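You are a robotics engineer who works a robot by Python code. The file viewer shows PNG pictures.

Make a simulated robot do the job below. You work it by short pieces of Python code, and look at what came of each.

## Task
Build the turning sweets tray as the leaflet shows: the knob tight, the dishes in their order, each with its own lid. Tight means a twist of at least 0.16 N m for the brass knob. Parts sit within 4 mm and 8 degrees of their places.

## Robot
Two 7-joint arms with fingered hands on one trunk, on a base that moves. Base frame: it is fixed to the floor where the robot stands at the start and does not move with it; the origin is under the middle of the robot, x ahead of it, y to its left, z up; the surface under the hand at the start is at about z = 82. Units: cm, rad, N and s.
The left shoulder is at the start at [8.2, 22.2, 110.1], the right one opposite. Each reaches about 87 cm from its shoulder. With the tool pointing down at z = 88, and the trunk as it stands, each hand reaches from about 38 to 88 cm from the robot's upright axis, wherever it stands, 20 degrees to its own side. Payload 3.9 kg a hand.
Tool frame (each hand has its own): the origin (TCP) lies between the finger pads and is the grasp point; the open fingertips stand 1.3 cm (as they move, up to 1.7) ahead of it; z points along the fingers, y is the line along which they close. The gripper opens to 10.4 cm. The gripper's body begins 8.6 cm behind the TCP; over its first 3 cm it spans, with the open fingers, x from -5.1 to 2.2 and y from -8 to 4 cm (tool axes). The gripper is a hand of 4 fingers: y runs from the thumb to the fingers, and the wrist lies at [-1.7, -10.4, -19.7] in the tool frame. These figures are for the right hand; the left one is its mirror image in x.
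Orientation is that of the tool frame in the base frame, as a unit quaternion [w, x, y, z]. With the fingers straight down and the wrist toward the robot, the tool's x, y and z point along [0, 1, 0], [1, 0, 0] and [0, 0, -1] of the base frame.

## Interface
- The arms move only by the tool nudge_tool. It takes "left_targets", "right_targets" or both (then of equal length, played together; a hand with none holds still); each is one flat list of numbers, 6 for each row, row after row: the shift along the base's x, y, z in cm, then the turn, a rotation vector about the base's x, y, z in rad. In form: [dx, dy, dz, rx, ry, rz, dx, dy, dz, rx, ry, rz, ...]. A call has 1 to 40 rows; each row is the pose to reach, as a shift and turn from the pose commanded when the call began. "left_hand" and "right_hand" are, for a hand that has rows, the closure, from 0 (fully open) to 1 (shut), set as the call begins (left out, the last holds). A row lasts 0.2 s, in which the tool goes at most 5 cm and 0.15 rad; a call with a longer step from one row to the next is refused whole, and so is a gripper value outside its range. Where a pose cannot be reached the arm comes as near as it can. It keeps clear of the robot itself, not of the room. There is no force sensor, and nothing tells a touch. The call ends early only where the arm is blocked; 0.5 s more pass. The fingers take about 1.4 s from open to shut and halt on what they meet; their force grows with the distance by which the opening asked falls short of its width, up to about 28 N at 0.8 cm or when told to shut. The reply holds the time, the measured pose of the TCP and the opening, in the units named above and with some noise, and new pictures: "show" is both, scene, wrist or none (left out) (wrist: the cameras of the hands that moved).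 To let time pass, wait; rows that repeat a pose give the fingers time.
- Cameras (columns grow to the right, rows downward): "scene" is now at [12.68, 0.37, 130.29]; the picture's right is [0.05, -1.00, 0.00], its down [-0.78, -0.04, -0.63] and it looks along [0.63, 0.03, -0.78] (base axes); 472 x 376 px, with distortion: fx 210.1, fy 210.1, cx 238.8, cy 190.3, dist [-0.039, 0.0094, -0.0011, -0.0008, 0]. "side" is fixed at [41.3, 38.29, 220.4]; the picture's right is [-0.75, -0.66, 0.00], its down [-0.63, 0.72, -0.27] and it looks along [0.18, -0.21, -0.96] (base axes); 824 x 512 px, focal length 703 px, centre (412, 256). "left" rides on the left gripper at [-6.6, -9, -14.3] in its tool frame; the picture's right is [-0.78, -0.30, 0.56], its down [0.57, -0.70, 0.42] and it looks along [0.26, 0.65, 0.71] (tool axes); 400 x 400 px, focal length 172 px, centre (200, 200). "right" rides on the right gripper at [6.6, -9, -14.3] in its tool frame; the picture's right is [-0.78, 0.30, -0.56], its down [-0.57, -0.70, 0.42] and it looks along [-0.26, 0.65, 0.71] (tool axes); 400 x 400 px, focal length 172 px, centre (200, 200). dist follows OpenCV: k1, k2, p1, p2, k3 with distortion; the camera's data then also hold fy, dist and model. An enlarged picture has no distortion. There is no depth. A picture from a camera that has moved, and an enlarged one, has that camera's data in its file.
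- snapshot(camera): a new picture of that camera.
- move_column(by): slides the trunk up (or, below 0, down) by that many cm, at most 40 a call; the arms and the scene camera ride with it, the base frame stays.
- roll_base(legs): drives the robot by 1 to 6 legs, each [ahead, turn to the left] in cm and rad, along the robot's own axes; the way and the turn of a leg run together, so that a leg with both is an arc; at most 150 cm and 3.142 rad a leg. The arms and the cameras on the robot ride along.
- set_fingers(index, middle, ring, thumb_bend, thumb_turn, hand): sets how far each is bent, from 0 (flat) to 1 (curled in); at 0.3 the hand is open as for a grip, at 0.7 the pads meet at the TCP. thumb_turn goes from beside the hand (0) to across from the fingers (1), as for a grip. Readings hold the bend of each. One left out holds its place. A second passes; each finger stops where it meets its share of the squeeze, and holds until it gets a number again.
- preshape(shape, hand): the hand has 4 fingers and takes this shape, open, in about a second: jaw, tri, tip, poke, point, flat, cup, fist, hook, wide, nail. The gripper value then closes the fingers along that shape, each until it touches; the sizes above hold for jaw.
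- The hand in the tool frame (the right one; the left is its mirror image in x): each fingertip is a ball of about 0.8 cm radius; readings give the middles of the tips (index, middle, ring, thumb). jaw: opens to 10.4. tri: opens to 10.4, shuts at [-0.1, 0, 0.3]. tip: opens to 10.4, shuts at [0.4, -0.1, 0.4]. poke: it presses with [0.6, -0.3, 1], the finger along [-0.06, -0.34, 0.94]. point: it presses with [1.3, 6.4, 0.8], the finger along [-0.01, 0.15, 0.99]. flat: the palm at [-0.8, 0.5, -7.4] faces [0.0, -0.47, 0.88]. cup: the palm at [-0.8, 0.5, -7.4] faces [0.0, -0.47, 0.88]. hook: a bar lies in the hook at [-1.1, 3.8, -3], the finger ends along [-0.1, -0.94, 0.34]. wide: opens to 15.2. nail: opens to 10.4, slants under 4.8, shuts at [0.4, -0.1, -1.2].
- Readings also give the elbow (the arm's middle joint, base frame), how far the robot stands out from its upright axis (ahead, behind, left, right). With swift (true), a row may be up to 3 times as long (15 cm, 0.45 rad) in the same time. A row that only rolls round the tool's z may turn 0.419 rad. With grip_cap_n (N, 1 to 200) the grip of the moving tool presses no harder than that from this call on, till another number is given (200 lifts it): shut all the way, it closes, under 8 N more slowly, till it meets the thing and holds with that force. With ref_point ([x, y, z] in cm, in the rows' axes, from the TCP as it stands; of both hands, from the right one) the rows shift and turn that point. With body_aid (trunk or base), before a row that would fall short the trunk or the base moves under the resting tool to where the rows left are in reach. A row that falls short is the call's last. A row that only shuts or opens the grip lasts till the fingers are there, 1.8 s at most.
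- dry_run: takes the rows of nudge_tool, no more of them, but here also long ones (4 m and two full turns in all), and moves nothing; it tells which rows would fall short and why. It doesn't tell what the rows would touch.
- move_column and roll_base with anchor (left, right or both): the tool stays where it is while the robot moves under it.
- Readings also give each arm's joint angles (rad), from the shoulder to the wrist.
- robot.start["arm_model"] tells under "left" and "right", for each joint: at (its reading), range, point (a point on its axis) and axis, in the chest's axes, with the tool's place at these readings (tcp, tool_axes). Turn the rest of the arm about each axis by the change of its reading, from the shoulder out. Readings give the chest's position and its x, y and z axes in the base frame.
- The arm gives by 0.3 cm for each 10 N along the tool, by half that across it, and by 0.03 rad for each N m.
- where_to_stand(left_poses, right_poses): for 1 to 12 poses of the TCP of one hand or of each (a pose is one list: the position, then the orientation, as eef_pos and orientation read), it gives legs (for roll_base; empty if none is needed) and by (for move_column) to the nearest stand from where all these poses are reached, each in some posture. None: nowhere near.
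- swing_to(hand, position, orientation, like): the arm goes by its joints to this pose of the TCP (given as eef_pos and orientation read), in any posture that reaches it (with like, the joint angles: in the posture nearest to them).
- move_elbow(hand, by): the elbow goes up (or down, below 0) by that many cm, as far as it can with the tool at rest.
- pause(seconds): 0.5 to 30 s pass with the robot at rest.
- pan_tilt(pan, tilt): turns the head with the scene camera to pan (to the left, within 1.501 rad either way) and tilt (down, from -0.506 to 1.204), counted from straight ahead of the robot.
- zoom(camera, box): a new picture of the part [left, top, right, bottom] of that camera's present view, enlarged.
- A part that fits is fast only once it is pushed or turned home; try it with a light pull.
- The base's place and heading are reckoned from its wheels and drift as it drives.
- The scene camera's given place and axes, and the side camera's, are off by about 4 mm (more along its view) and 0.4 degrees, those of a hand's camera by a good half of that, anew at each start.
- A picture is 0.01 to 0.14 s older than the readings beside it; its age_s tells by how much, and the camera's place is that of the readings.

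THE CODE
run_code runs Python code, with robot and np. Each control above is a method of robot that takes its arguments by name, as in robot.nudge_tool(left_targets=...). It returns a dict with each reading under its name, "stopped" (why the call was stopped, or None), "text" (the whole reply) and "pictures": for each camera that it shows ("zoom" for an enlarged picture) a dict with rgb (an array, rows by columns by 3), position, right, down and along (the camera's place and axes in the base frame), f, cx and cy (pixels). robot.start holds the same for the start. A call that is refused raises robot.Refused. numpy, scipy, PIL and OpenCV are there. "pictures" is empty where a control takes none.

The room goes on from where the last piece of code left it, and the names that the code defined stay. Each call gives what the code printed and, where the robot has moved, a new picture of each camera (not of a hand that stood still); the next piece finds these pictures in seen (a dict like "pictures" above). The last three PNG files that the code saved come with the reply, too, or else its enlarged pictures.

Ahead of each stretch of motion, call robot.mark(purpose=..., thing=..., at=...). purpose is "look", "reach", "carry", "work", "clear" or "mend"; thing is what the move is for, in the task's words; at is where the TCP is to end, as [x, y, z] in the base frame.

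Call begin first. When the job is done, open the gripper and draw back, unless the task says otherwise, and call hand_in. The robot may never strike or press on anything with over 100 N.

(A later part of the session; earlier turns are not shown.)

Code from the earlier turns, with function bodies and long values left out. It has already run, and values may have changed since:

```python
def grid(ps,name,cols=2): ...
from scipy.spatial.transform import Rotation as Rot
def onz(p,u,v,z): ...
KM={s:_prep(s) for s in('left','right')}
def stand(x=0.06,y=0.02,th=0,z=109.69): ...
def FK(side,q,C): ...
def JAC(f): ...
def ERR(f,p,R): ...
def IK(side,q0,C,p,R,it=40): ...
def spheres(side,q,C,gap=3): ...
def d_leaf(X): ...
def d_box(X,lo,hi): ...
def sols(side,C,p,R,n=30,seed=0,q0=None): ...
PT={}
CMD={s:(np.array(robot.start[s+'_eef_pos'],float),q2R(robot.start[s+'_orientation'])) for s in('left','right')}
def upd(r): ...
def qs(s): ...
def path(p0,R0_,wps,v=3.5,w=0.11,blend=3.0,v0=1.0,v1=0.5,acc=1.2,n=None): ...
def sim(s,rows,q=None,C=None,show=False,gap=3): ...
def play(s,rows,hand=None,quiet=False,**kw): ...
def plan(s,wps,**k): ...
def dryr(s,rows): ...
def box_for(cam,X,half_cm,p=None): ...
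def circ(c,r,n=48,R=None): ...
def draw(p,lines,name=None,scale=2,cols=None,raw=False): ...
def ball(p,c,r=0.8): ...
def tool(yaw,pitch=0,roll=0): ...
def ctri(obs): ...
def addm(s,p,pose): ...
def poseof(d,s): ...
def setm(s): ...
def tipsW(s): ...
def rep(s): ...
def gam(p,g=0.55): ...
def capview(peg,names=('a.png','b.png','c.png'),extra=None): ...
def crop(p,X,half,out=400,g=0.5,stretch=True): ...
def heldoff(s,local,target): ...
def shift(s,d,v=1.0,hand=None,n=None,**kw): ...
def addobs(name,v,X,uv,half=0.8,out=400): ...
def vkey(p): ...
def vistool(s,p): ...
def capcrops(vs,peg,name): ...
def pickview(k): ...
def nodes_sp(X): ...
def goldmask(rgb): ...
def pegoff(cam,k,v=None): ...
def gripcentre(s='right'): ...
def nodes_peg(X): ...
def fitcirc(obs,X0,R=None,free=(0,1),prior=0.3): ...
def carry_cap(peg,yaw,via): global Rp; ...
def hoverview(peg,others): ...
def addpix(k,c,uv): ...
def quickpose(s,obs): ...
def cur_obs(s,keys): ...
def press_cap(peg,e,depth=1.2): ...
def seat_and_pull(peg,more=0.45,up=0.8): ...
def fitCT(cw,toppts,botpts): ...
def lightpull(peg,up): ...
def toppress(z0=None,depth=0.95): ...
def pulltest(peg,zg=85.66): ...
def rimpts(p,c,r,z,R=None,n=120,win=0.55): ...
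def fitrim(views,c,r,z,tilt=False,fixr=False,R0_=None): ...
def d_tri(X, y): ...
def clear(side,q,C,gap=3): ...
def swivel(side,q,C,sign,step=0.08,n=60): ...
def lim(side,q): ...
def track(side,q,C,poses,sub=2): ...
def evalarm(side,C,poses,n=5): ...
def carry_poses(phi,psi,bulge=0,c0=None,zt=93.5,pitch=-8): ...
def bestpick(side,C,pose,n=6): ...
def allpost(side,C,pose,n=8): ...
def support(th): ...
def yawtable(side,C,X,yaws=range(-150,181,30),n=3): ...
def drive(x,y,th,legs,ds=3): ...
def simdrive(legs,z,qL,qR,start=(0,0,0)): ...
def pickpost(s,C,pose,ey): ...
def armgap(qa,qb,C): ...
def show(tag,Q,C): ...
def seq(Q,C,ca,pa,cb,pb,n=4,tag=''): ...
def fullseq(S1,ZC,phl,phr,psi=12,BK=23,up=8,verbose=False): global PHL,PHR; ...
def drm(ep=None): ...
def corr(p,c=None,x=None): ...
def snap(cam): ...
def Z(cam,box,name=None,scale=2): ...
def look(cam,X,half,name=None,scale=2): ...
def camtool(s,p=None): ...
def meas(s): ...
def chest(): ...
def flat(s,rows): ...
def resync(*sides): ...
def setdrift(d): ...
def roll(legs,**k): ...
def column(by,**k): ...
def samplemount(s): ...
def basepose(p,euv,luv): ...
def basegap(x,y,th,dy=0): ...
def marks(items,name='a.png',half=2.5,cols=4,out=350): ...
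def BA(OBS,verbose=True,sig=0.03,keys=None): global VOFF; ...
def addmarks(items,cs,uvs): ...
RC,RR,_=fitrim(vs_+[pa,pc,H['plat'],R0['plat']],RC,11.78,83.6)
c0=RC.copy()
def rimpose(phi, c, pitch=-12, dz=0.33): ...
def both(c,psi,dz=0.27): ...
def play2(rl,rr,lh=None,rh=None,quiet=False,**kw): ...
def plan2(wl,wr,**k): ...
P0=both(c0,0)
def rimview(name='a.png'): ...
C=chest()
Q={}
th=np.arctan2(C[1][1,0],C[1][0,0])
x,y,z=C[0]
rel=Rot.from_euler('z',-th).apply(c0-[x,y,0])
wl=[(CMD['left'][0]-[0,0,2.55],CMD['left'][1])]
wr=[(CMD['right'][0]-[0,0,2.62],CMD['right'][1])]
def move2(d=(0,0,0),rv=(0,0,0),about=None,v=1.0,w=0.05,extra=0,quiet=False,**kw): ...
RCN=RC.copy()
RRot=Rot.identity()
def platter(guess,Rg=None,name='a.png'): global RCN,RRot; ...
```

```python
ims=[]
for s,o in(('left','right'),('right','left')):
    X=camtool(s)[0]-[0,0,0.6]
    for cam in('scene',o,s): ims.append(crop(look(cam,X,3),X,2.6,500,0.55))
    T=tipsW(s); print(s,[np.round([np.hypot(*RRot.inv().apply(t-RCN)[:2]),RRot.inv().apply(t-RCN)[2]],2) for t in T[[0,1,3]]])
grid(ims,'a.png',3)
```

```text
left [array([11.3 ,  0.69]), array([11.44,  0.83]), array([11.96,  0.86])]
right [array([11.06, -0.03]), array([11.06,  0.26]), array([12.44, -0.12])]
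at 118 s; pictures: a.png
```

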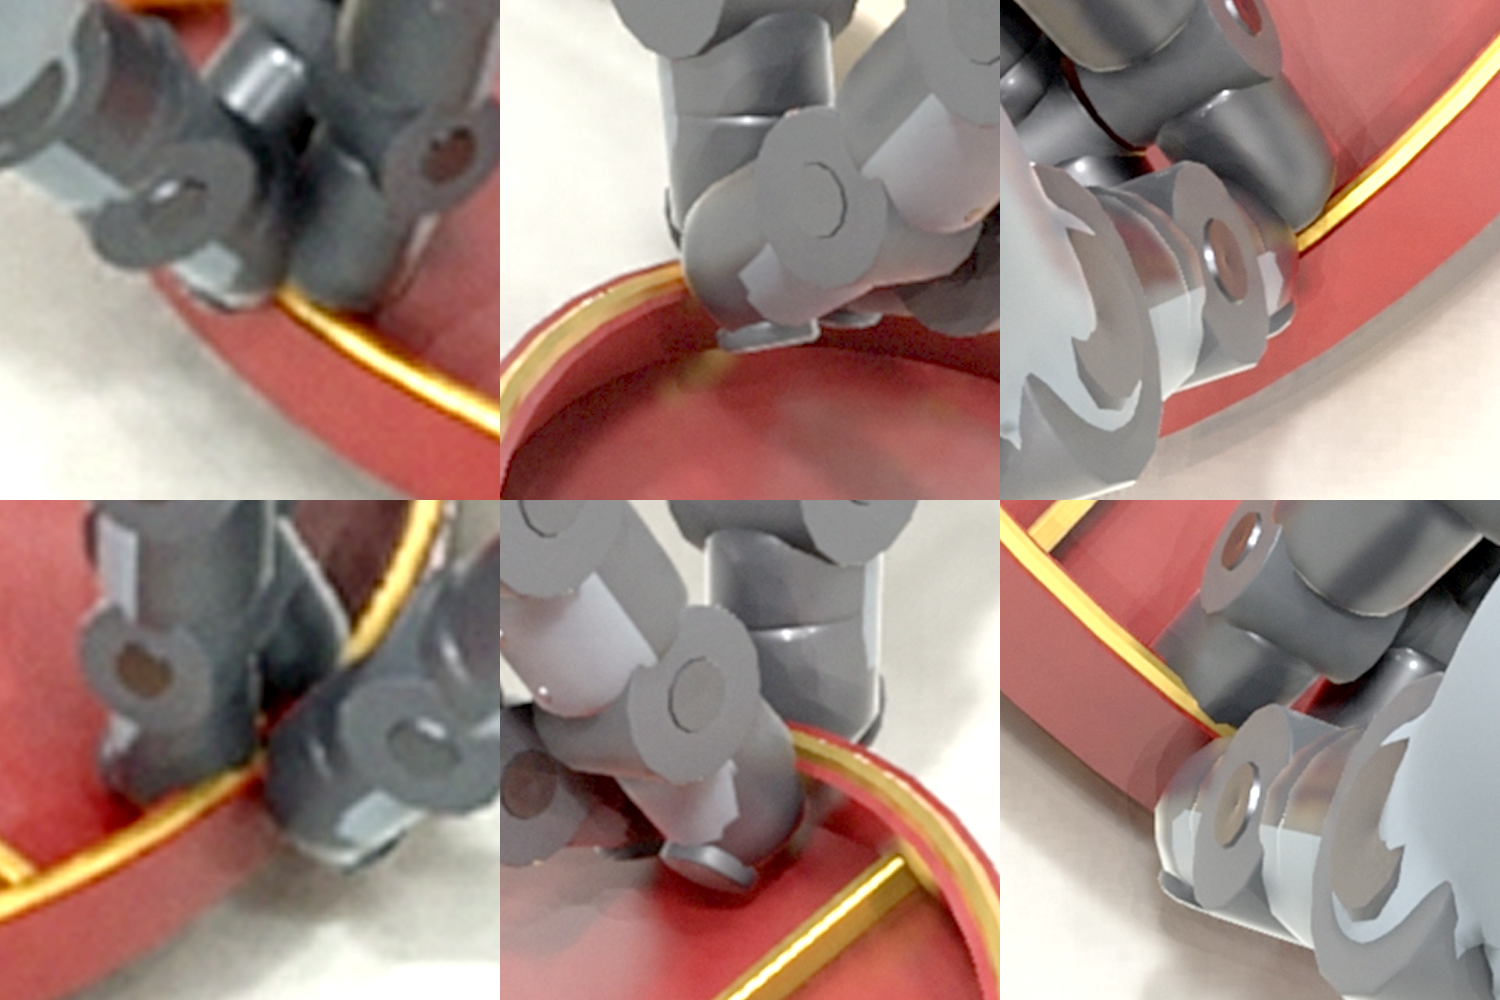

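```python
X=camtool('right')[0]; b0=look('right',X+[0,2,-0.6],5); A0=(RCN.copy(),RRot)
upd(robot.pause(seconds=2)); rep('left'); rep('right')
vs=platter(RCN,RRot,'b.png')
b1=look('right',X+[0,2,-0.6],5); grid([draw(gam(b0),[],scale=2),draw(gam(b1),[],scale=2)],'a.png')
for s in('left','right'):
    T=tipsW(s); print(s,[np.round([np.hypot(*RRot.inv().apply(t-RCN)[:2]),RRot.inv().apply(t-RCN)[2]],2) for t in T[[0,1,3]]])
```

```text
left t 120.4 stop None pos [69.48 -9.58 85.37] err [-0.07  0.02  0.06] (read [-0.03 -0.01  0.13] ) rot [-4. -5. -5.] w 0.02 
   q [ 0.93  0.2  -0.32  0.88  0.94 -0.99 -0.64] elb [24.81, -2.94, 104.01] chest [-2.08, -32.96, 118.34] clr (2.6, 'leaf', 'fore')
   tips [[-0.65, 0.51, 0.26], [1.09, 0.41, 0.19], [2.99, -0.52, -6.52], [0.13, -0.13, 0.0]] bend [0.71, 0.71, 1.0, 0.71, 1.0]
right t 120.4 stop None pos [ 74.3  -27.43  85.19] err [-0.06  0.1  -0.04] (read [ 0.01  0.01 -0.11] ) rot [1. 3. 2.] w 0.01 
   q [ 1.02  0.54 -0.75  0.86  1.55 -0.88 -0.76] elb [38.22, -54.35, 108.37] chest [-2.08, -32.96, 118.34] clr (10.1, 'wall', 'fing')
   tips [[0.71, 0.53, 0.54], [-1.1, 0.6, 0.32], [-3.06, -0.49, -6.36], [-0.08, -0.87, 0.35]] bend [0.69, 0.7, 1.0, 0.69, 1.0]
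rim [ 78.88 -16.76  84.23  11.79] tilt deg [-1.69  2.93  0.  ] n [81, 71, 41, 50] rms 0.045
left [array([11.32,  0.68]), array([11.46,  0.82]), array([11.98,  0.85])]
right [array([11.04, -0.02]), array([11.04,  0.27]), array([12.42, -0.12])]
at 120 s; pictures: scene, side, b.png, a.png
```

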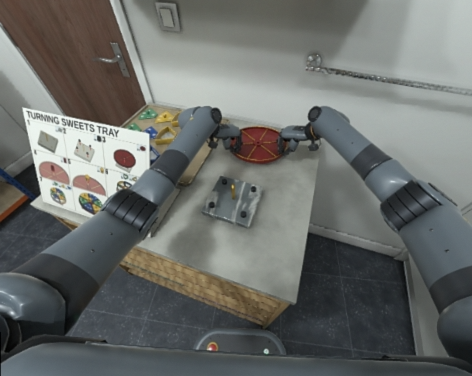

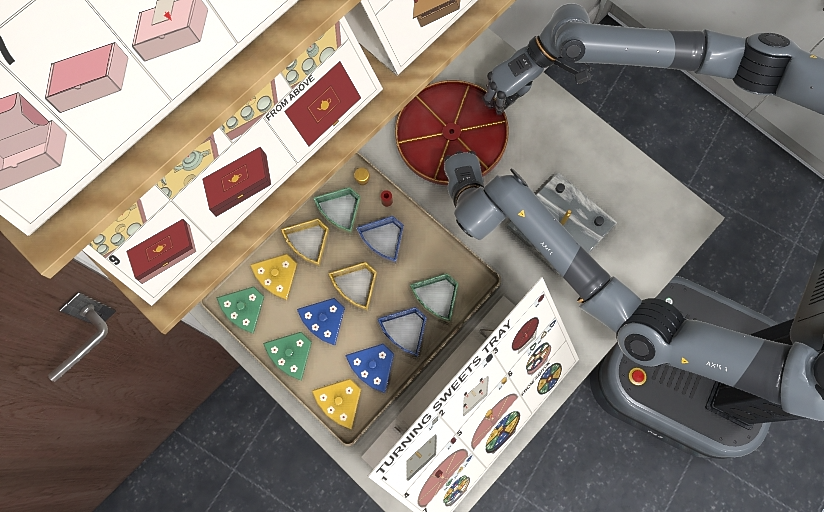

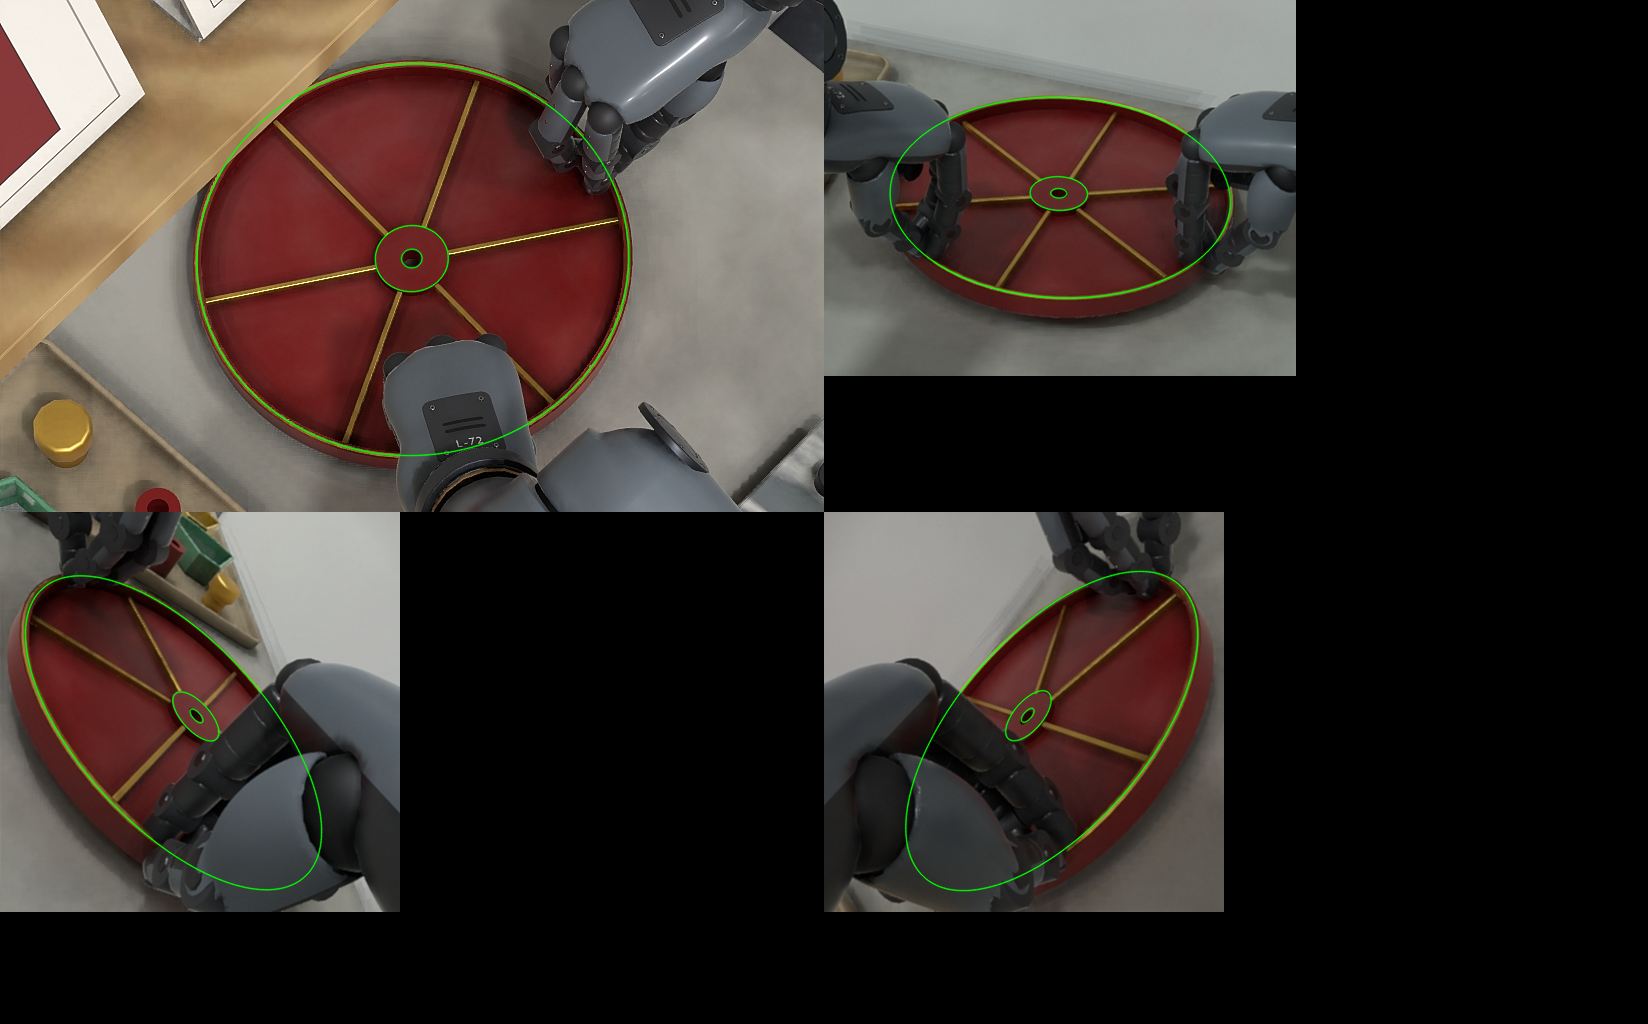

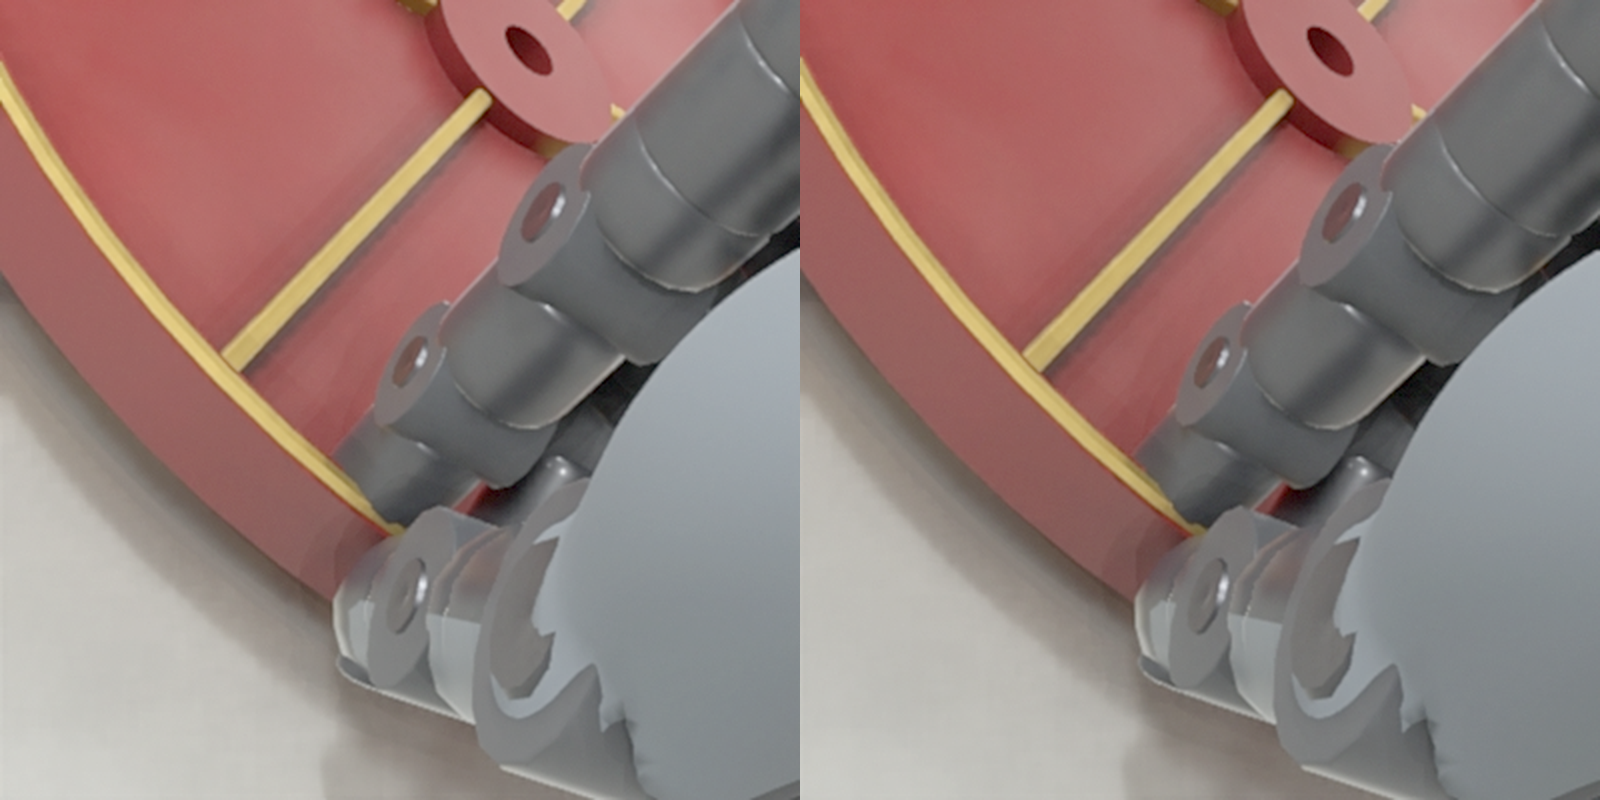

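```python
import inspect
from PIL import Image
ps=snap('scene'); pd=snap('side'); pl=snap('left'); pr=snap('right')
Image.fromarray(ps['rgb']).resize((944,752)).save('a.png')
Image.fromarray(pd['rgb']).save('b.png')
Image.fromarray(np.hstack([pl['rgb'],pr['rgb']])).resize((1400,700)).save('c.png')
```

```text
at 120 s; pictures: a.png, b.png, c.png
```

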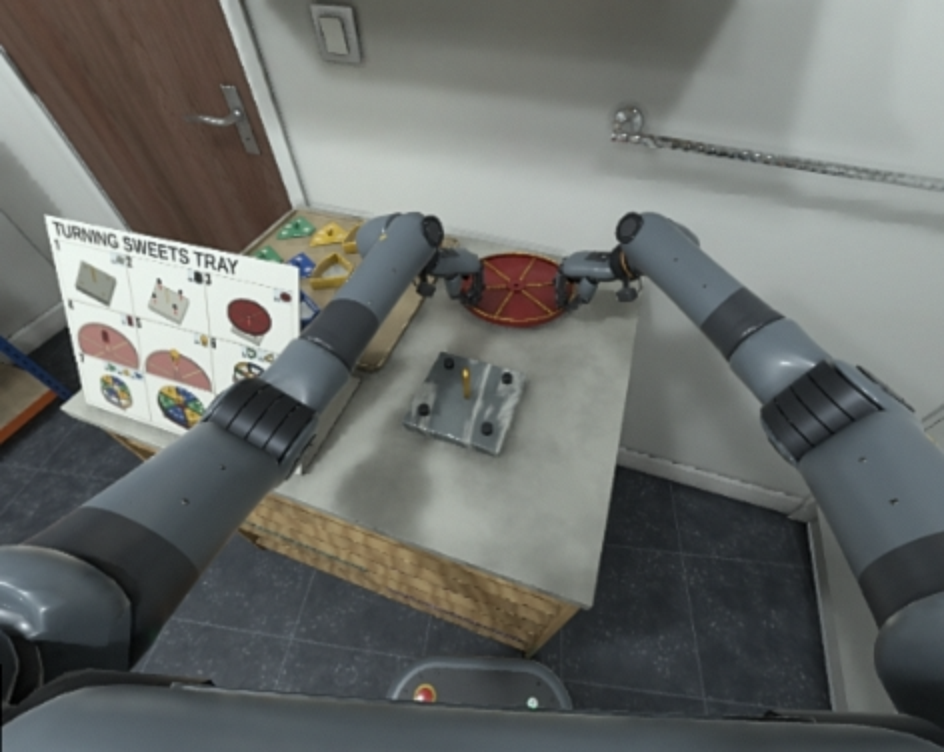

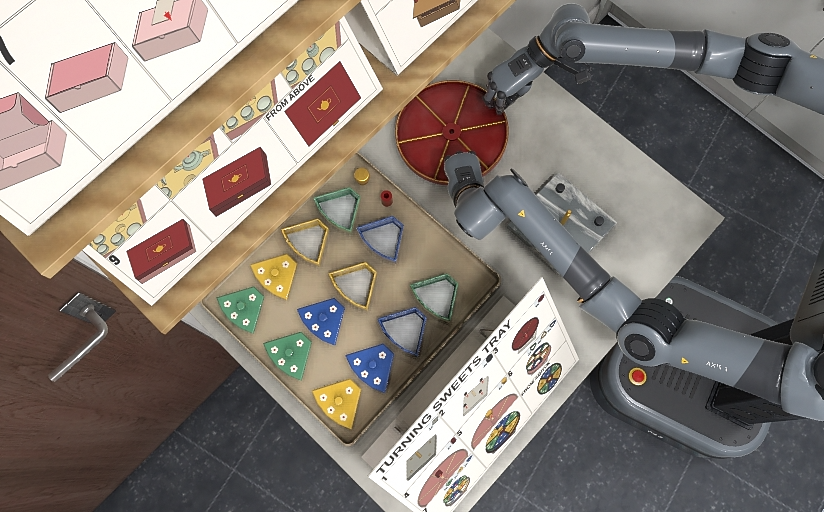

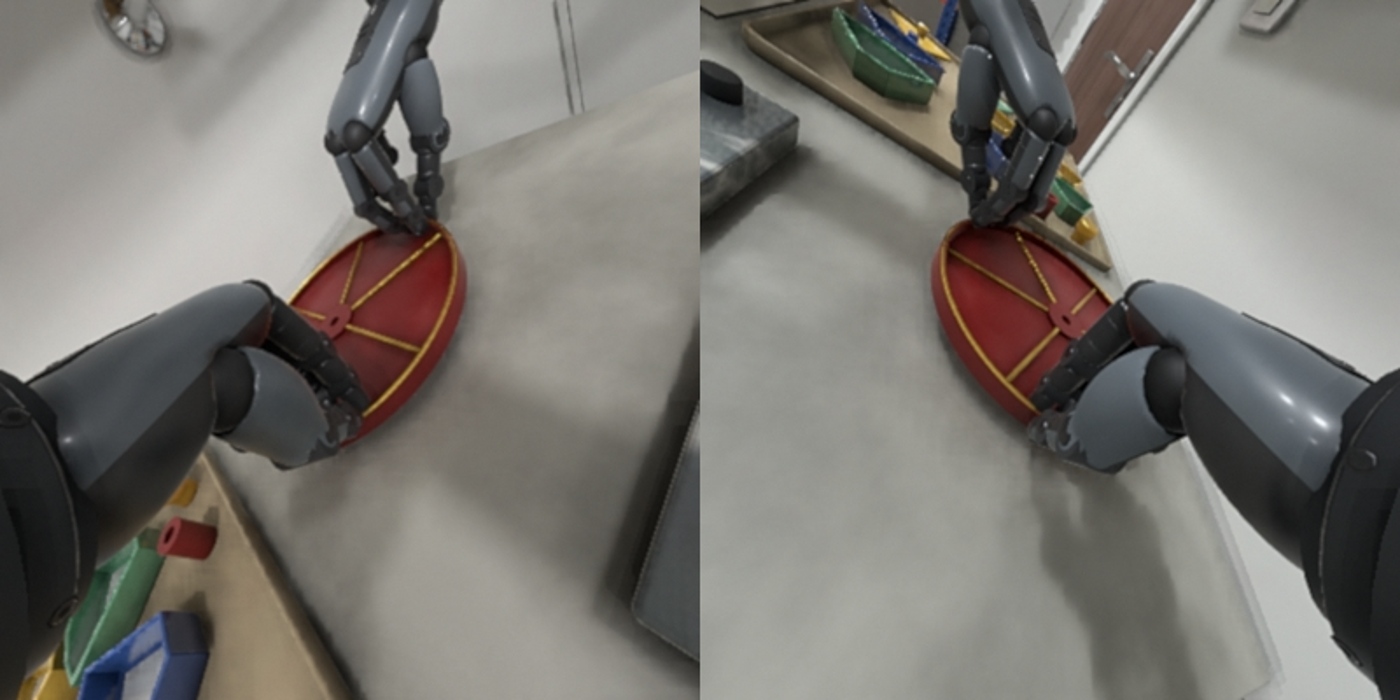

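```python
for s in CMD: print(s,qs(s),FK(s,qs(s),chest())['P'][[0,3,5]])
SP=PT['sp'].copy()
def carryrows(c1,phl,phr,pit,rot,zt=93.9,n=26,bulge=-2):
    out={'left':[],'right':[]}; cs=[]
    for k in range(1,n+1):
        t=k/n; sm=lambda u:(lambda w:3*w*w-2*w**3)(np.clip(u,0,1))
        h=sm(t/0.55); l=sm((t-0.15)/0.85); r_=sm((t-0.1)/0.9)
        c=np.r_[c1[:2]+(SP[:2]-c1[:2])*l+[0,bulge*np.sin(np.pi*l)],c1[2]+(zt-c1[2])*h]; cs.append(c)
        out['left'].append(rimpose(phl+rot*r_,c,pit,0.1)); out['right'].append(rimpose(phr+rot*r_,c,pit,0.1))
    for k in range(1,8):
        c=np.r_[SP[:2],zt+(86.87-zt)*k/7]
        out['left'].append(rimpose(phl+rot,c,pit,0.1)); out['right'].append(rimpose(phr+rot,c,pit,0.1))
    return out,np.array(cs)
for c1,phl,phr,pit,rot in [((69.5,-25),112,-83,-12,38),((69.5,-25),112,-85,-15,40),((69,-27),112,-83,-15,38),((69,-27),112,-83,-15,45),((68,-29),110,-82,-15,40)]:
    c1=np.r_[c1,83.59]; rows,cs=carryrows(c1,phl,phr,pit,rot); print(c1,phl,phr,pit,rot)
    for s,ph in(('left',phl),('right',phr)):
        a=plan(s,[rimpose(ph,c1,pit,0.1)]); q,w,e,el=sim(s,a); print('  ',s,'pick',q,w,e,round(lim(s,q),2))
        q2,w,e,el=sim(s,rows[s],q); print('  ',s,'place',q2,w,e,el,round(lim(s,q2),2))
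```

```text
left [ 0.93  0.2  -0.32  0.88  0.94 -0.99 -0.64] [[  0.75 -16.07 118.35]
 [ 24.54  -2.53 103.85]
 [ 59.61   0.09 102.88]]
right [ 1.02  0.54 -0.75  0.86  1.55 -0.88 -0.76] [[  8.27 -45.84 118.34]
 [ 38.44 -53.83 108.31]
 [ 70.73 -40.73 102.71]]
[ 69.5  -25.    83.59] 112 -83 -12 38
   left pick [ 1.08  0.19 -0.38  0.61  1.37 -1.23 -1.25] (2.3, 'leaf', 'fore', 2) 0.01 0.02
   left place [-0.18  0.37 -0.29  2.39  0.57 -1.25 -0.26] (1.1, 'leaf', 'wrist', 13) 0.02 [-5.86 -0.68 91.03] 0.13
   right pick [ 1.2   0.43 -0.4   0.22  1.59 -1.45 -1.66] (10.4, 'wall', 'fing', 0) 1.1 0.18
   right place [ 0.98  0.38 -0.52  0.97  1.63 -1.74 -1.53] (10.0, 'wall', 'wrist', 7) 1.04 [ 37.41 -50.47 106.02] 0.21
[ 69.5  -25.    83.59] 112 -85 -15 40
   left pick [ 1.07  0.19 -0.34  0.6   1.39 -1.23 -1.3 ] (2.0, 'leaf', 'fore', 3) 0.01 0.02
   left place [-0.25  0.19 -0.27  2.4   0.49 -1.27 -0.38] (0.3, 'leaf', 'wrist', 13) 0.49 [-6.72 -6.01 90.03] 0.02
   right pick [ 1.11  0.47 -0.33  0.36  1.58 -1.44 -1.6 ] (10.3, 'table', 'cam', 3) 0.39 0.3
   right place [ 0.98  0.36 -0.47  0.9   1.63 -1.76 -1.56] (10.5, 'wall', 'wrist', 6) 0.36 [ 37.41 -49.81 106.09] 0.19
[ 69.   -27.    83.59] 112 -83 -15 38
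   left pick [ 1.    0.19 -0.37  0.75  1.37 -1.22 -1.21] (2.5, 'leaf', 'fore', 3) 0.01 0.02
   left place [-0.23  0.19 -0.23  2.39  0.55 -1.29 -0.42] (1.1, 'leaf', 'wrist', 13) 0.07 [-6.13 -5.75 89.95] 0.02
   right pick [ 1.16  0.47 -0.33  0.24  1.58 -1.49 -1.7 ] (10.5, 'wall', 'fing', 0) 0.91 0.2
   right place [ 0.98  0.35 -0.46  0.9   1.62 -1.77 -1.56] (10.1, 'wall', 'wrist', 7) 0.85 [ 37.36 -49.73 106.01] 0.18
[ 69.   -27.    83.59] 112 -83 -15 45
   left pick [ 1.    0.19 -0.37  0.75  1.37 -1.22 -1.21] (2.5, 'leaf', 'fore', 3) 0.01 0.02
   left place [-0.29  0.19 -0.35  2.43  0.35 -1.21 -0.27] (2.0, 'leaf', 'wrist', 12) 11.71 [-8.04 -6.62 90.24] 0.02
   right pick [ 1.16  0.47 -0.33  0.24  1.58 -1.49 -1.7 ] (10.5, 'wall', 'fing', 0) 0.91 0.2
   right place [ 1.26  0.19 -0.5   0.36  1.59 -1.83 -1.87] (9.7, 'wall', 'wrist', 9) 0.85 [ 38.31 -42.4  112.39] 0.02
[ 68.   -29.    83.59] 110 -82 -15 40
   left pick [ 0.99  0.19 -0.42  0.79  1.39 -1.21 -1.19] (2.7, 'leaf', 'fore', 0) 0.01 0.02
   left place [-0.23  0.19 -0.23  2.39  0.55 -1.29 -0.42] (1.9, 'leaf', 'wrist', 13) 0.07 [-6.13 -5.75 89.95] 0.02
   right pick [ 1.09  0.52 -0.31  0.36  1.58 -1.52 -1.67] (10.5, 'wall', 'fing', 0) 0.39 0.32
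   right place [ 1.06  0.3  -0.47  0.75  1.61 -1.8  -1.65] (10.4, 'wall', 'wrist', 6) 0.36 [ 37.92 -47.55 107.72] 0.13
at 120 s; pictures: none, as the robot has not moved
```

```python
for s in CMD: print(s,KM[s]['lo'],KM[s]['hi'])
def simall(s,rows,q,C=None):
    C=C or chest(); worst=(99,); em=0; lm=9; dq=0
    for k,(p,R) in enumerate(rows):
        q1,e=IK(s,q,C,p,R); dq=max(dq,np.abs(q1-q).max()); q=q1; c=clear(s,q,C); em=max(em,e)
        m=KM[s]; d=np.minimum(q-m['lo'],m['hi']-q); d[1]=m['hi'][1]-q[1]; lm=min(lm,d.min())
        if c[0]<worst[0]: worst=c+(k,)
    return q,worst,round(em,2),round(lm,2),round(dq,2)
import itertools,time
t0=time.time()
for c1,phl,phr,pit,rot,bulge in [((68,-29),114,-86,-12,34,-3),((68,-29),114,-86,-12,34,-5),((68,-29),114,-86,-12,28,-5),((68,-29),114,-86,-12,22,-6),((67,-31),110,-84,-12,32,-4),((67,-31),110,-84,-8,32,-4)]:
    c1=np.r_[c1,83.59]; rows,cs=carryrows(c1,phl,phr,pit,rot,bulge=bulge); print(c1,phl,phr,pit,rot,bulge)
    for s,ph in(('left',phl),('right',phr)):
        a=plan(s,[rimpose(ph,c1,pit,0.1)]); q,w,e,el=sim(s,a); print('  ',s,'pick',q,clear(s,q,chest()),e)
        r=simall(s,rows[s],q); print('  ',s,'place',r,clear(s,r[0],chest()))
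print(time.time()-t0)
```

```text
left [-1.15  0.17 -2.57  0.03 -2.86 -2.01 -3.  ] [2.97 2.57 2.57 2.51 2.86 2.01 3.  ]
right [-1.15  0.17 -2.57  0.03 -2.86 -2.01 -3.  ] [2.97 2.57 2.57 2.51 2.86 2.01 3.  ]
[ 68.   -29.    83.59] 114 -86 -12 34 -3
   left pick [ 0.89  0.19 -0.41  0.98  1.24 -1.2  -1.01] (4.1, 'leaf', 'fore') 0.02
   left place (array([-0.15,  0.48, -0.29,  2.38,  0.66, -1.2 , -0.23]), (3.9, 'leaf', 'wrist', 14), np.float64(0.02), np.float64(0.03), np.float64(0.1)) (5.1, 'leaf', 'hand')
   right pick [ 0.92  0.71 -0.59  0.8   1.84 -1.35 -1.43] (13.0, 'wall', 'wrist') 0.01
   right place (array([ 0.94,  0.59, -0.73,  1.2 ,  1.86, -1.51, -1.39]), (11.0, 'shelf', 'wrist', 13), np.float64(0.02), np.float64(0.44), np.float64(0.04)) (12.8, 'table', 'cam')
[ 68.   -29.    83.59] 114 -86 -12 34 -5
   left pick [ 0.89  0.19 -0.41  0.98  1.24 -1.2  -1.01] (4.1, 'leaf', 'fore') 0.02
   left place (array([-0.15,  0.48, -0.29,  2.38,  0.65, -1.2 , -0.23]), (4.0, 'leaf', 'fore', 3), np.float64(0.02), np.float64(0.03), np.float64(0.1)) (5.1, 'leaf', 'hand')
   right pick [ 0.92  0.71 -0.59  0.8   1.84 -1.35 -1.43] (13.0, 'wall', 'wrist') 0.01
   right place (array([ 0.94,  0.59, -0.73,  1.2 ,  1.86, -1.51, -1.39]), (10.9, 'shelf', 'wrist', 13), np.float64(0.02), np.float64(0.43), np.float64(0.04)) (12.8, 'table', 'cam')
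[ 68.   -29.    83.59] 114 -86 -12 28 -5
   left pick [ 0.89  0.19 -0.41  0.98  1.24 -1.2  -1.01] (4.1, 'leaf', 'fore') 0.02
   left place (array([-0.1 ,  0.49, -0.23,  2.32,  0.82, -1.24, -0.36]), (3.1, 'leaf', 'hand', 32), np.float64(0.02), np.float64(0.09), np.float64(0.1)) (3.1, 'leaf', 'hand')
   right pick [ 0.92  0.71 -0.59  0.8   1.84 -1.35 -1.43] (13.0, 'wall', 'wrist') 0.01
   right place (array([ 0.86,  0.67, -0.72,  1.37,  1.85, -1.41, -1.27]), (11.3, 'shelf', 'wrist', 13), np.float64(0.02), np.float64(0.49), np.float64(0.05)) (12.8, 'table', 'cam')
[ 68.   -29.    83.59] 114 -86 -12 22 -6
   left pick [ 0.89  0.19 -0.41  0.98  1.24 -1.2  -1.01] (4.1, 'leaf', 'fore') 0.02
   left place (array([-0.04,  0.51, -0.18,  2.26,  0.96, -1.29, -0.48]), (1.2, 'leaf', 'hand', 32), np.float64(0.02), np.float64(0.16), np.float64(0.09)) (1.2, 'leaf', 'hand')
   right pick [ 0.92  0.71 -0.59  0.8   1.84 -1.35 -1.43] (13.0, 'wall', 'wrist') 0.01
   right place (array([ 0.79,  0.75, -0.71,  1.52,  1.83, -1.31, -1.15]), (11.7, 'shelf', 'wrist', 12), np.float64(0.02), np.float64(0.54), np.float64(0.05)) (12.8, 'table', 'cam')
[ 67.   -31.    83.59] 110 -84 -12 32 -4
   left pick [ 0.94  0.19 -0.48  0.92  1.32 -1.2  -1.07] (4.6, 'leaf', 'fore') 0.02
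   left place (array([-0.09,  0.59, -0.26,  2.33,  0.85, -1.17, -0.3 ]), (3.1, 'leaf', 'hand', 32), np.float64(0.02), np.float64(0.09), np.float64(0.1)) (3.1, 'leaf', 'hand')
   right pick [ 0.91  0.73 -0.58  0.79  1.86 -1.4  -1.47] (13.0, 'wall', 'wrist') 0.01
   right place (array([ 0.94,  0.59, -0.73,  1.2 ,  1.86, -1.51, -1.39]), (10.9, 'shelf', 'wrist', 13), np.float64(0.02), np.float64(0.42), np.float64(0.04)) (12.8, 'table', 'cam')
[ 67.   -31.    83.59] 110 -84 -8 32 -4
   left pick [ 0.97  0.19 -0.53  0.91  1.29 -1.21 -1.01] (5.2, 'leaf', 'fore') 0.02
   left place (array([-0.03,  0.63, -0.3 ,  2.32,  0.83, -1.22, -0.23]), (3.4, 'leaf', 'hand', 32), np.float64(0.02), np.float64(0.1), np.float64(0.1)) (3.4, 'leaf', 'hand')
   right pick [ 0.91  0.75 -0.62  0.86  1.82 -1.37 -1.41] (13.2, 'wall', 'wrist') 0.01
   right place (array([ 0.95,  0.61, -0.76,  1.25,  1.81, -1.49, -1.35]), (10.6, 'shelf', 'wrist', 12), np.float64(0.02), np.float64(0.44), np.float64(0.04)) (13.5, 'table', 'cam')
2.4857139587402344
at 120 s; pictures: none, as the robot has not moved
```

```python
c1=np.array([68.7,-29.5,83.59])
robot.mark(purpose='mend',thing='red platter',at=[59.3,-36.6,84.1])
pl_,Rl_=CMD['left']; pr_,Rr_=CMD['right']
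rl=[(pl_-[0,0,0.85*t],Rl_) for t in(0.35,0.75,1)]; rr=[(pr_-[0,0,1.15*t],Rr_) for t in(0.35,0.75,1)]
# plan the drag first
p0,R0=rr[-1]; c0=np.array([78.9,-16.75,83.59]); N=14; dr=[(p0,R0)]*3
for k in range(1,N+1):
    t=k/N; t=0.3*t+0.7*(3*t*t-2*t**3); Q=Rot.from_euler('z',-30*t,degrees=True)
    dr.append((c0+(c1-c0)*t+Q.apply(p0-c0),Q*R0))
hl=rimpose(113,c1,-12,2.9)
dl=[(rl[-1][0]+[0,0,z],Rl_) for z in(0.1,0.7,1.5)]
dl+=path(*dl[-1],[(rl[-1][0]+[-0.5,-1,2.1],Rl_),hl],n=N)
print(sim('left',rl+dl)); print(sim('right',rr+dr))
play2(rl,rr)
print(dryr('left',dl)[:200]); print(dryr('right',dr)[:200])
play2(dl,dr,lh=0.68)
vs=platter(c1)
print(RCN,np.degrees(RRot.as_rotvec()))
```

```text
(array([ 0.95,  0.19, -0.41,  0.95,  1.26, -1.24, -1.  ]), (2.6, 'leaf', 'fore', 5), np.float64(0.02), array([ 24.84,  -2.97, 104.15]))
(array([ 0.32,  0.97, -0.68,  1.97,  0.53, -0.79,  0.58]), (9.4, 'table', 'wrist', 19), np.float64(0.01), array([ 25.37, -71.59, 102.39]))
left t 121.5 stop None pos [69.57 -9.53 84.58] err [0.02 0.06 0.12] (read [-0.01 -0.18  0.14] ) rot [-3. -5. -3.] w 0.02 
   q [ 0.94  0.19 -0.32  0.85  0.95 -0.98 -0.66] elb [24.95, -3.31, 104.25] chest [-2.09, -32.96, 118.34] clr (2.7, 'leaf', 'fore')
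   tips [[-0.65, 0.51, 0.26], [1.09, 0.41, 0.19], [2.99, -0.52, -6.52], [0.03, -0.17, 0.02]] bend [0.71, 0.71, 1.0, 0.71, 1.0]
right t 121.5 stop None pos [ 74.36 -27.56  84.03] err [ 0.   -0.02 -0.06] (read [ 0.11 -0.04 -0.05] ) rot [ 0. -1.  2.] w 0.01 
   q [ 1.02  0.52 -0.75  0.82  1.56 -0.87 -0.8 ] elb [38.58, -53.7, 108.19] chest [-2.09, -32.96, 118.34] clr (10.0, 'wall', 'fing')
   tips [[0.71, 0.53, 0.54], [-1.1, 0.6, 0.32], [-3.06, -0.49, -6.36], [0.07, -0.93, 0.32]] bend [0.69, 0.7, 1.0, 0.69, 1.0]
every row is in reach
left fingertips at the last pose, as now bent (base frame): [[63.8, -19.9, 86.5], [65.5, -19.1, 86.4], [66.3, -16.2, 92.9], [64.2, -18.8, 86.6]]
every row is in reach
right fingertips at the last pose, as now bent (base frame): [[59.6, -36.1, 83.7], [60.7, -37.5, 83.9], [60.1, -40.4, 90.4], [58.9, -37.5, 83.7]]
left t 125.2 stop None pos [ 64.13 -18.68  86.48] err [ 0.03 -0.02 -0.01] (read [ 0.07 -0.03  0.2 ] ) rot [ 3. -1.  2.] w 3.28 
   q [ 0.95  0.19 -0.4   0.95  1.25 -1.24 -1.  ] elb [24.85, -3.64, 104.01] chest [-2.34, -33.08, 118.18] clr (4.6, 'leaf', 'fore')
   tips [[-0.95, 2.39, 0.42], [1.11, 2.47, 0.39], [2.96, -0.69, -5.42], [0.0, -2.59, 0.33]] bend [0.57, 0.57, 0.95, 0.57, 1.0]
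right t 125.2 stop None pos [ 59.32 -36.52  83.94] err [-0.05  0.04 -0.15] (read [-0.01 -0.03 -0.05] ) rot [ 3. -3.  3.] w 0.01 
   q [ 0.33  0.99 -0.7   1.97  0.53 -0.78  0.59] elb [25.77, -72.2, 102.86] chest [-2.34, -33.08, 118.18] clr (9.2, 'table', 'wrist')
   tips [[0.71, 0.53, 0.54], [-1.1, 0.6, 0.32], [-3.06, -0.49, -6.36], [-0.07, -1.07, 0.28]] bend [0.69, 0.7, 1.0, 0.69, 1.0]
rim [ 68.57 -29.45  83.55  11.79] tilt deg [-0.19  0.23 -0.  ] n [85, 82, 54, 46] rms 0.055
[ 68.57 -29.45  83.55] [-0.19  0.23 -0.  ]
at 125 s; pictures: scene, right, left, side, a.png
```

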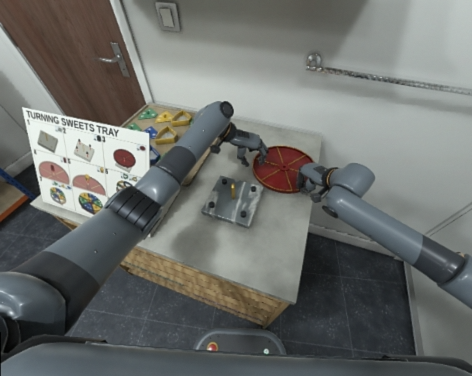

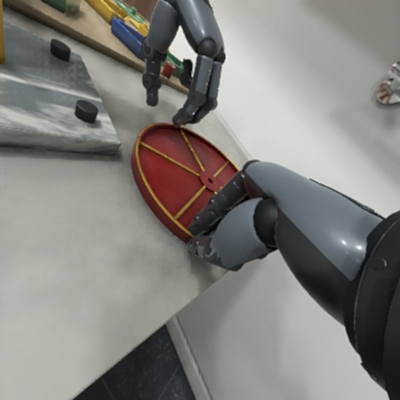

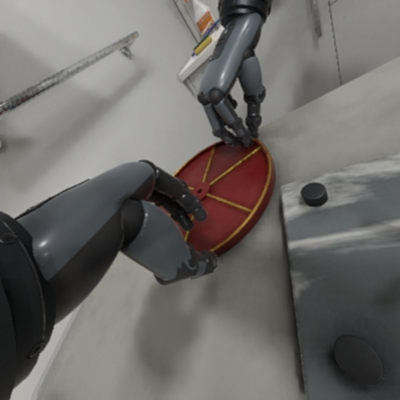

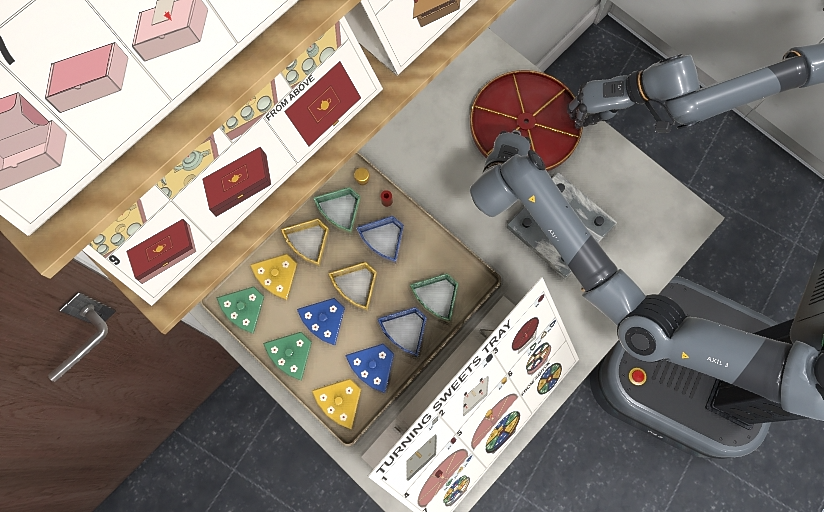

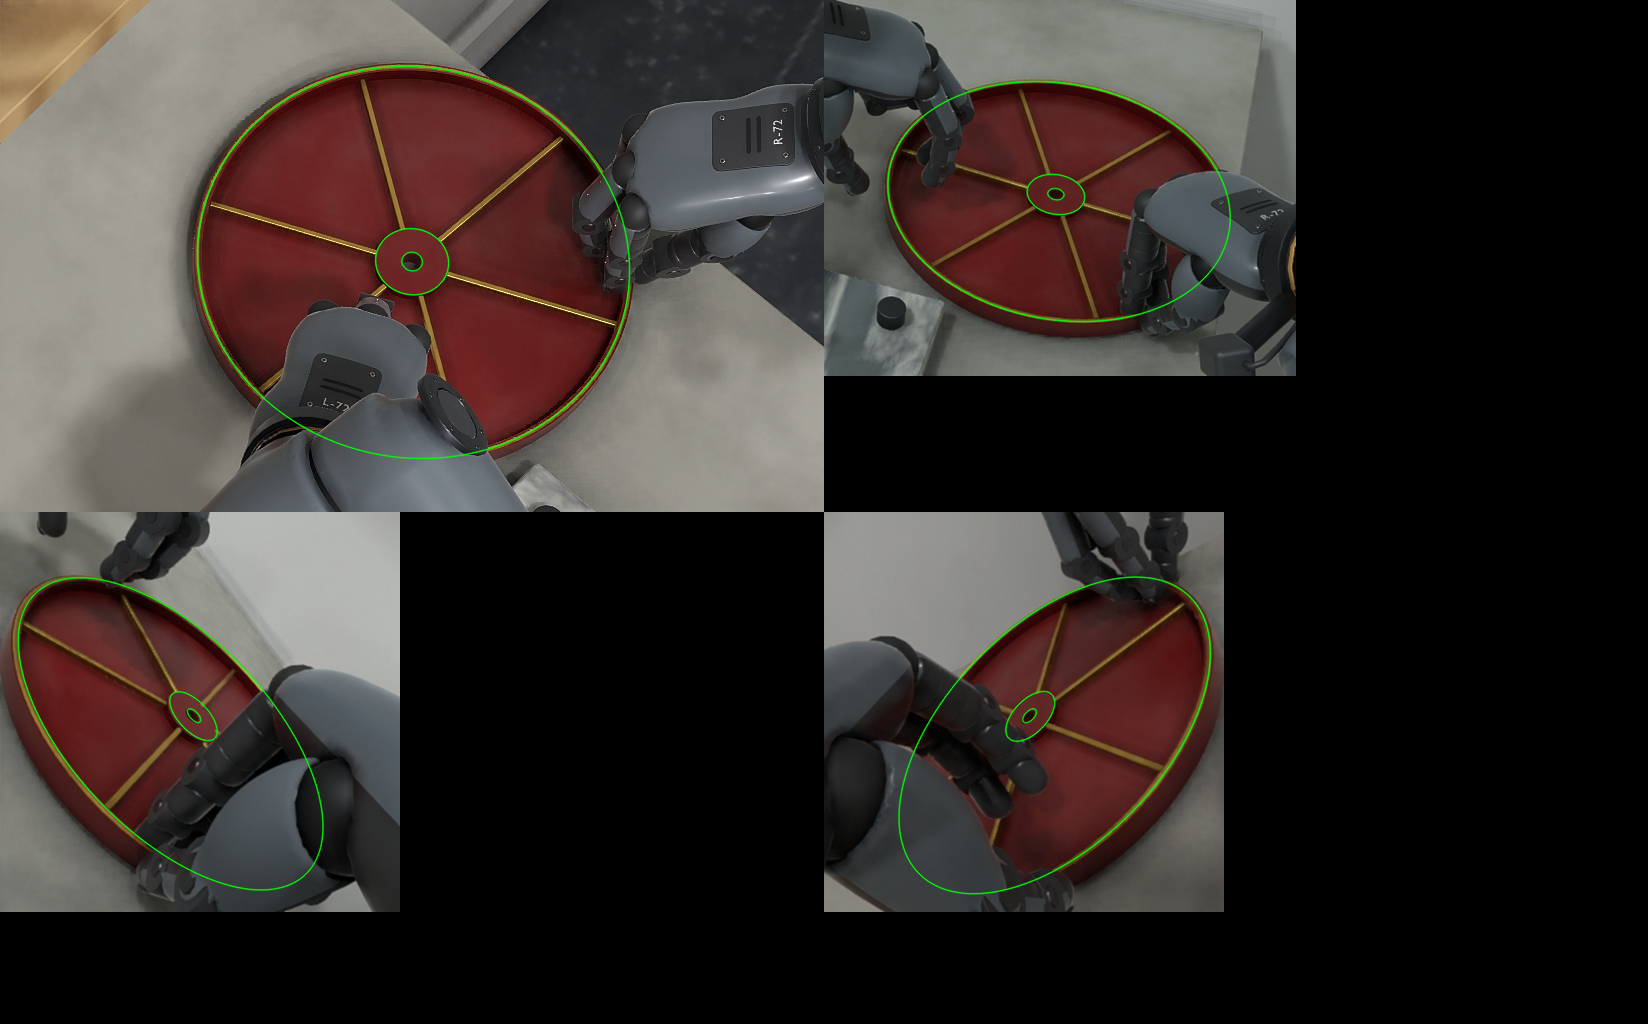

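```python
RC=np.r_[RCN[:2],83.58]
ribs=[float(np.degrees(np.arctan2(*(onz(vs[0],u,v,83.05)-RC)[1::-1]))) for u,v in[(211,205),(363,81),(561,140),(615,324)]]
print(np.round(ribs,1))
PHL,PHR=113,-83.5
gl=rimpose(PHL,RC,-12,0.22); gr=rimpose(PHR,RC,-14,0.22)
p,R=CMD['right']
rr=[(p+[0,0,z],R) for z in(0.0,0.1,0.8)]
ph=np.linspace(-143,PHR,5)
rr+=path(*rr[-1],[rimpose(ph[0]+3,RC,-11,2.2)]+[rimpose(a,RC,-13,2.5) for a in ph[1:-1]]+[rimpose(PHR,RC,-14,2.2),gr],v=2.6,blend=2,v1=0.3)
n=len(rr); rl=[CMD['left']]*(n-6)+path(*CMD['left'],[gl],n=6)
print(n,sim('right',rr),sim('left',rl))
assert all(min(abs((a-r+30)%60-30) for r in ribs)>11 for a in(PHL,PHR))
robot.mark(purpose='mend',thing='red platter',at=[round(float(x),1) for x in gr[0]])
play2(rl,rr,lh=0.76,rh=0.74)
vv=rimview()
```

```text
[  22.4  -39.5  -98.8 -156.4]
16 (array([ 1.09,  0.53, -0.33,  0.36,  1.59, -1.5 , -1.65]), (9.3, 'table', 'wrist', 0), np.float64(0.35), array([ 39.18, -53.62, 110.86])) (array([ 0.97,  0.19, -0.46,  0.86,  1.32, -1.18, -1.06]), (4.3, 'leaf', 'fore', 14), np.float64(0.02), array([ 24.85,  -3.28, 104.35]))
!!  0.325, 1.621, -1.508, -1.662]
right_elbow: [39.65, -53.66, 111.64]
right hand out of reach, approached as far as the arm can: row 16 (row 16: the arm is stretched; short by 0.5 cm and 0.0 rad)
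left joints allow a turn about the tool's z of: [0.175, -2.269]
right joints allow a turn about the tool's z of: [0.0, 0.0]
trunk travel left (down, up): [-63.5, 30.5]
robot x, y, heading: [-2.35, -33.35, 0.248]
stands out: [72.8, 24.2, 29.2, 46.1]
chest position: [-2.35, -33.05, 118.18]
chest axes: [[0.9699, 0.2436, -0.0002], [-0.2436, 0.9699, 0.0], [0.0002, 0.0001, 1.0]]
head pan, tilt: [0.047, 0.894]
left t 129.9 stop None pos [ 63.96 -18.59  83.83] err [-0.    0.02  0.03] (read [-0.15 -0.    0.07] ) rot [2. 1. 4.] w 2.37 
   q [ 0.95  0.17 -0.4   0.89  1.25 -1.21 -1.06] elb [24.9, -3.83, 103.59] chest [-2.35, -33.05, 118.18] clr (4.7, 'leaf', 'fore')
   tips [[-0.94, 2.11, 0.43], [1.12, 1.98, 0.42], [2.96, -0.69, -5.42], [0.04, -2.16, 0.32]] bend [0.6, 0.6, 0.95, 0.61, 1.0]
right t 129.9 stop None pos [ 69.78 -41.1   84.4 ] err [-0.12  0.05  0.6 ] (read [-0.06 -0.15  0.52] ) rot [-4. -3. -3.] w 2.72 
   q [ 1.12  0.53 -0.36  0.33  1.62 -1.51 -1.66] elb [39.65, -53.66, 111.64] chest [-2.35, -33.05, 118.18] clr (11.6, 'wall', 'wrist')
   tips [[0.95, 2.07, 0.36], [-1.18, 2.19, 0.38], [-3.05, -0.68, -5.39], [-0.01, -2.22, 0.26]] bend [0.59, 0.59, 0.95, 0.59, 1.0]
left tips r,z [(9.68, 83.84), (9.84, 83.82), (13.84, 83.07)]
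right tips r,z [(9.67, 84.54), (9.56, 84.56), (13.81, 83.62)]
at 130 s; pictures: scene, right, left, side, a.png
```

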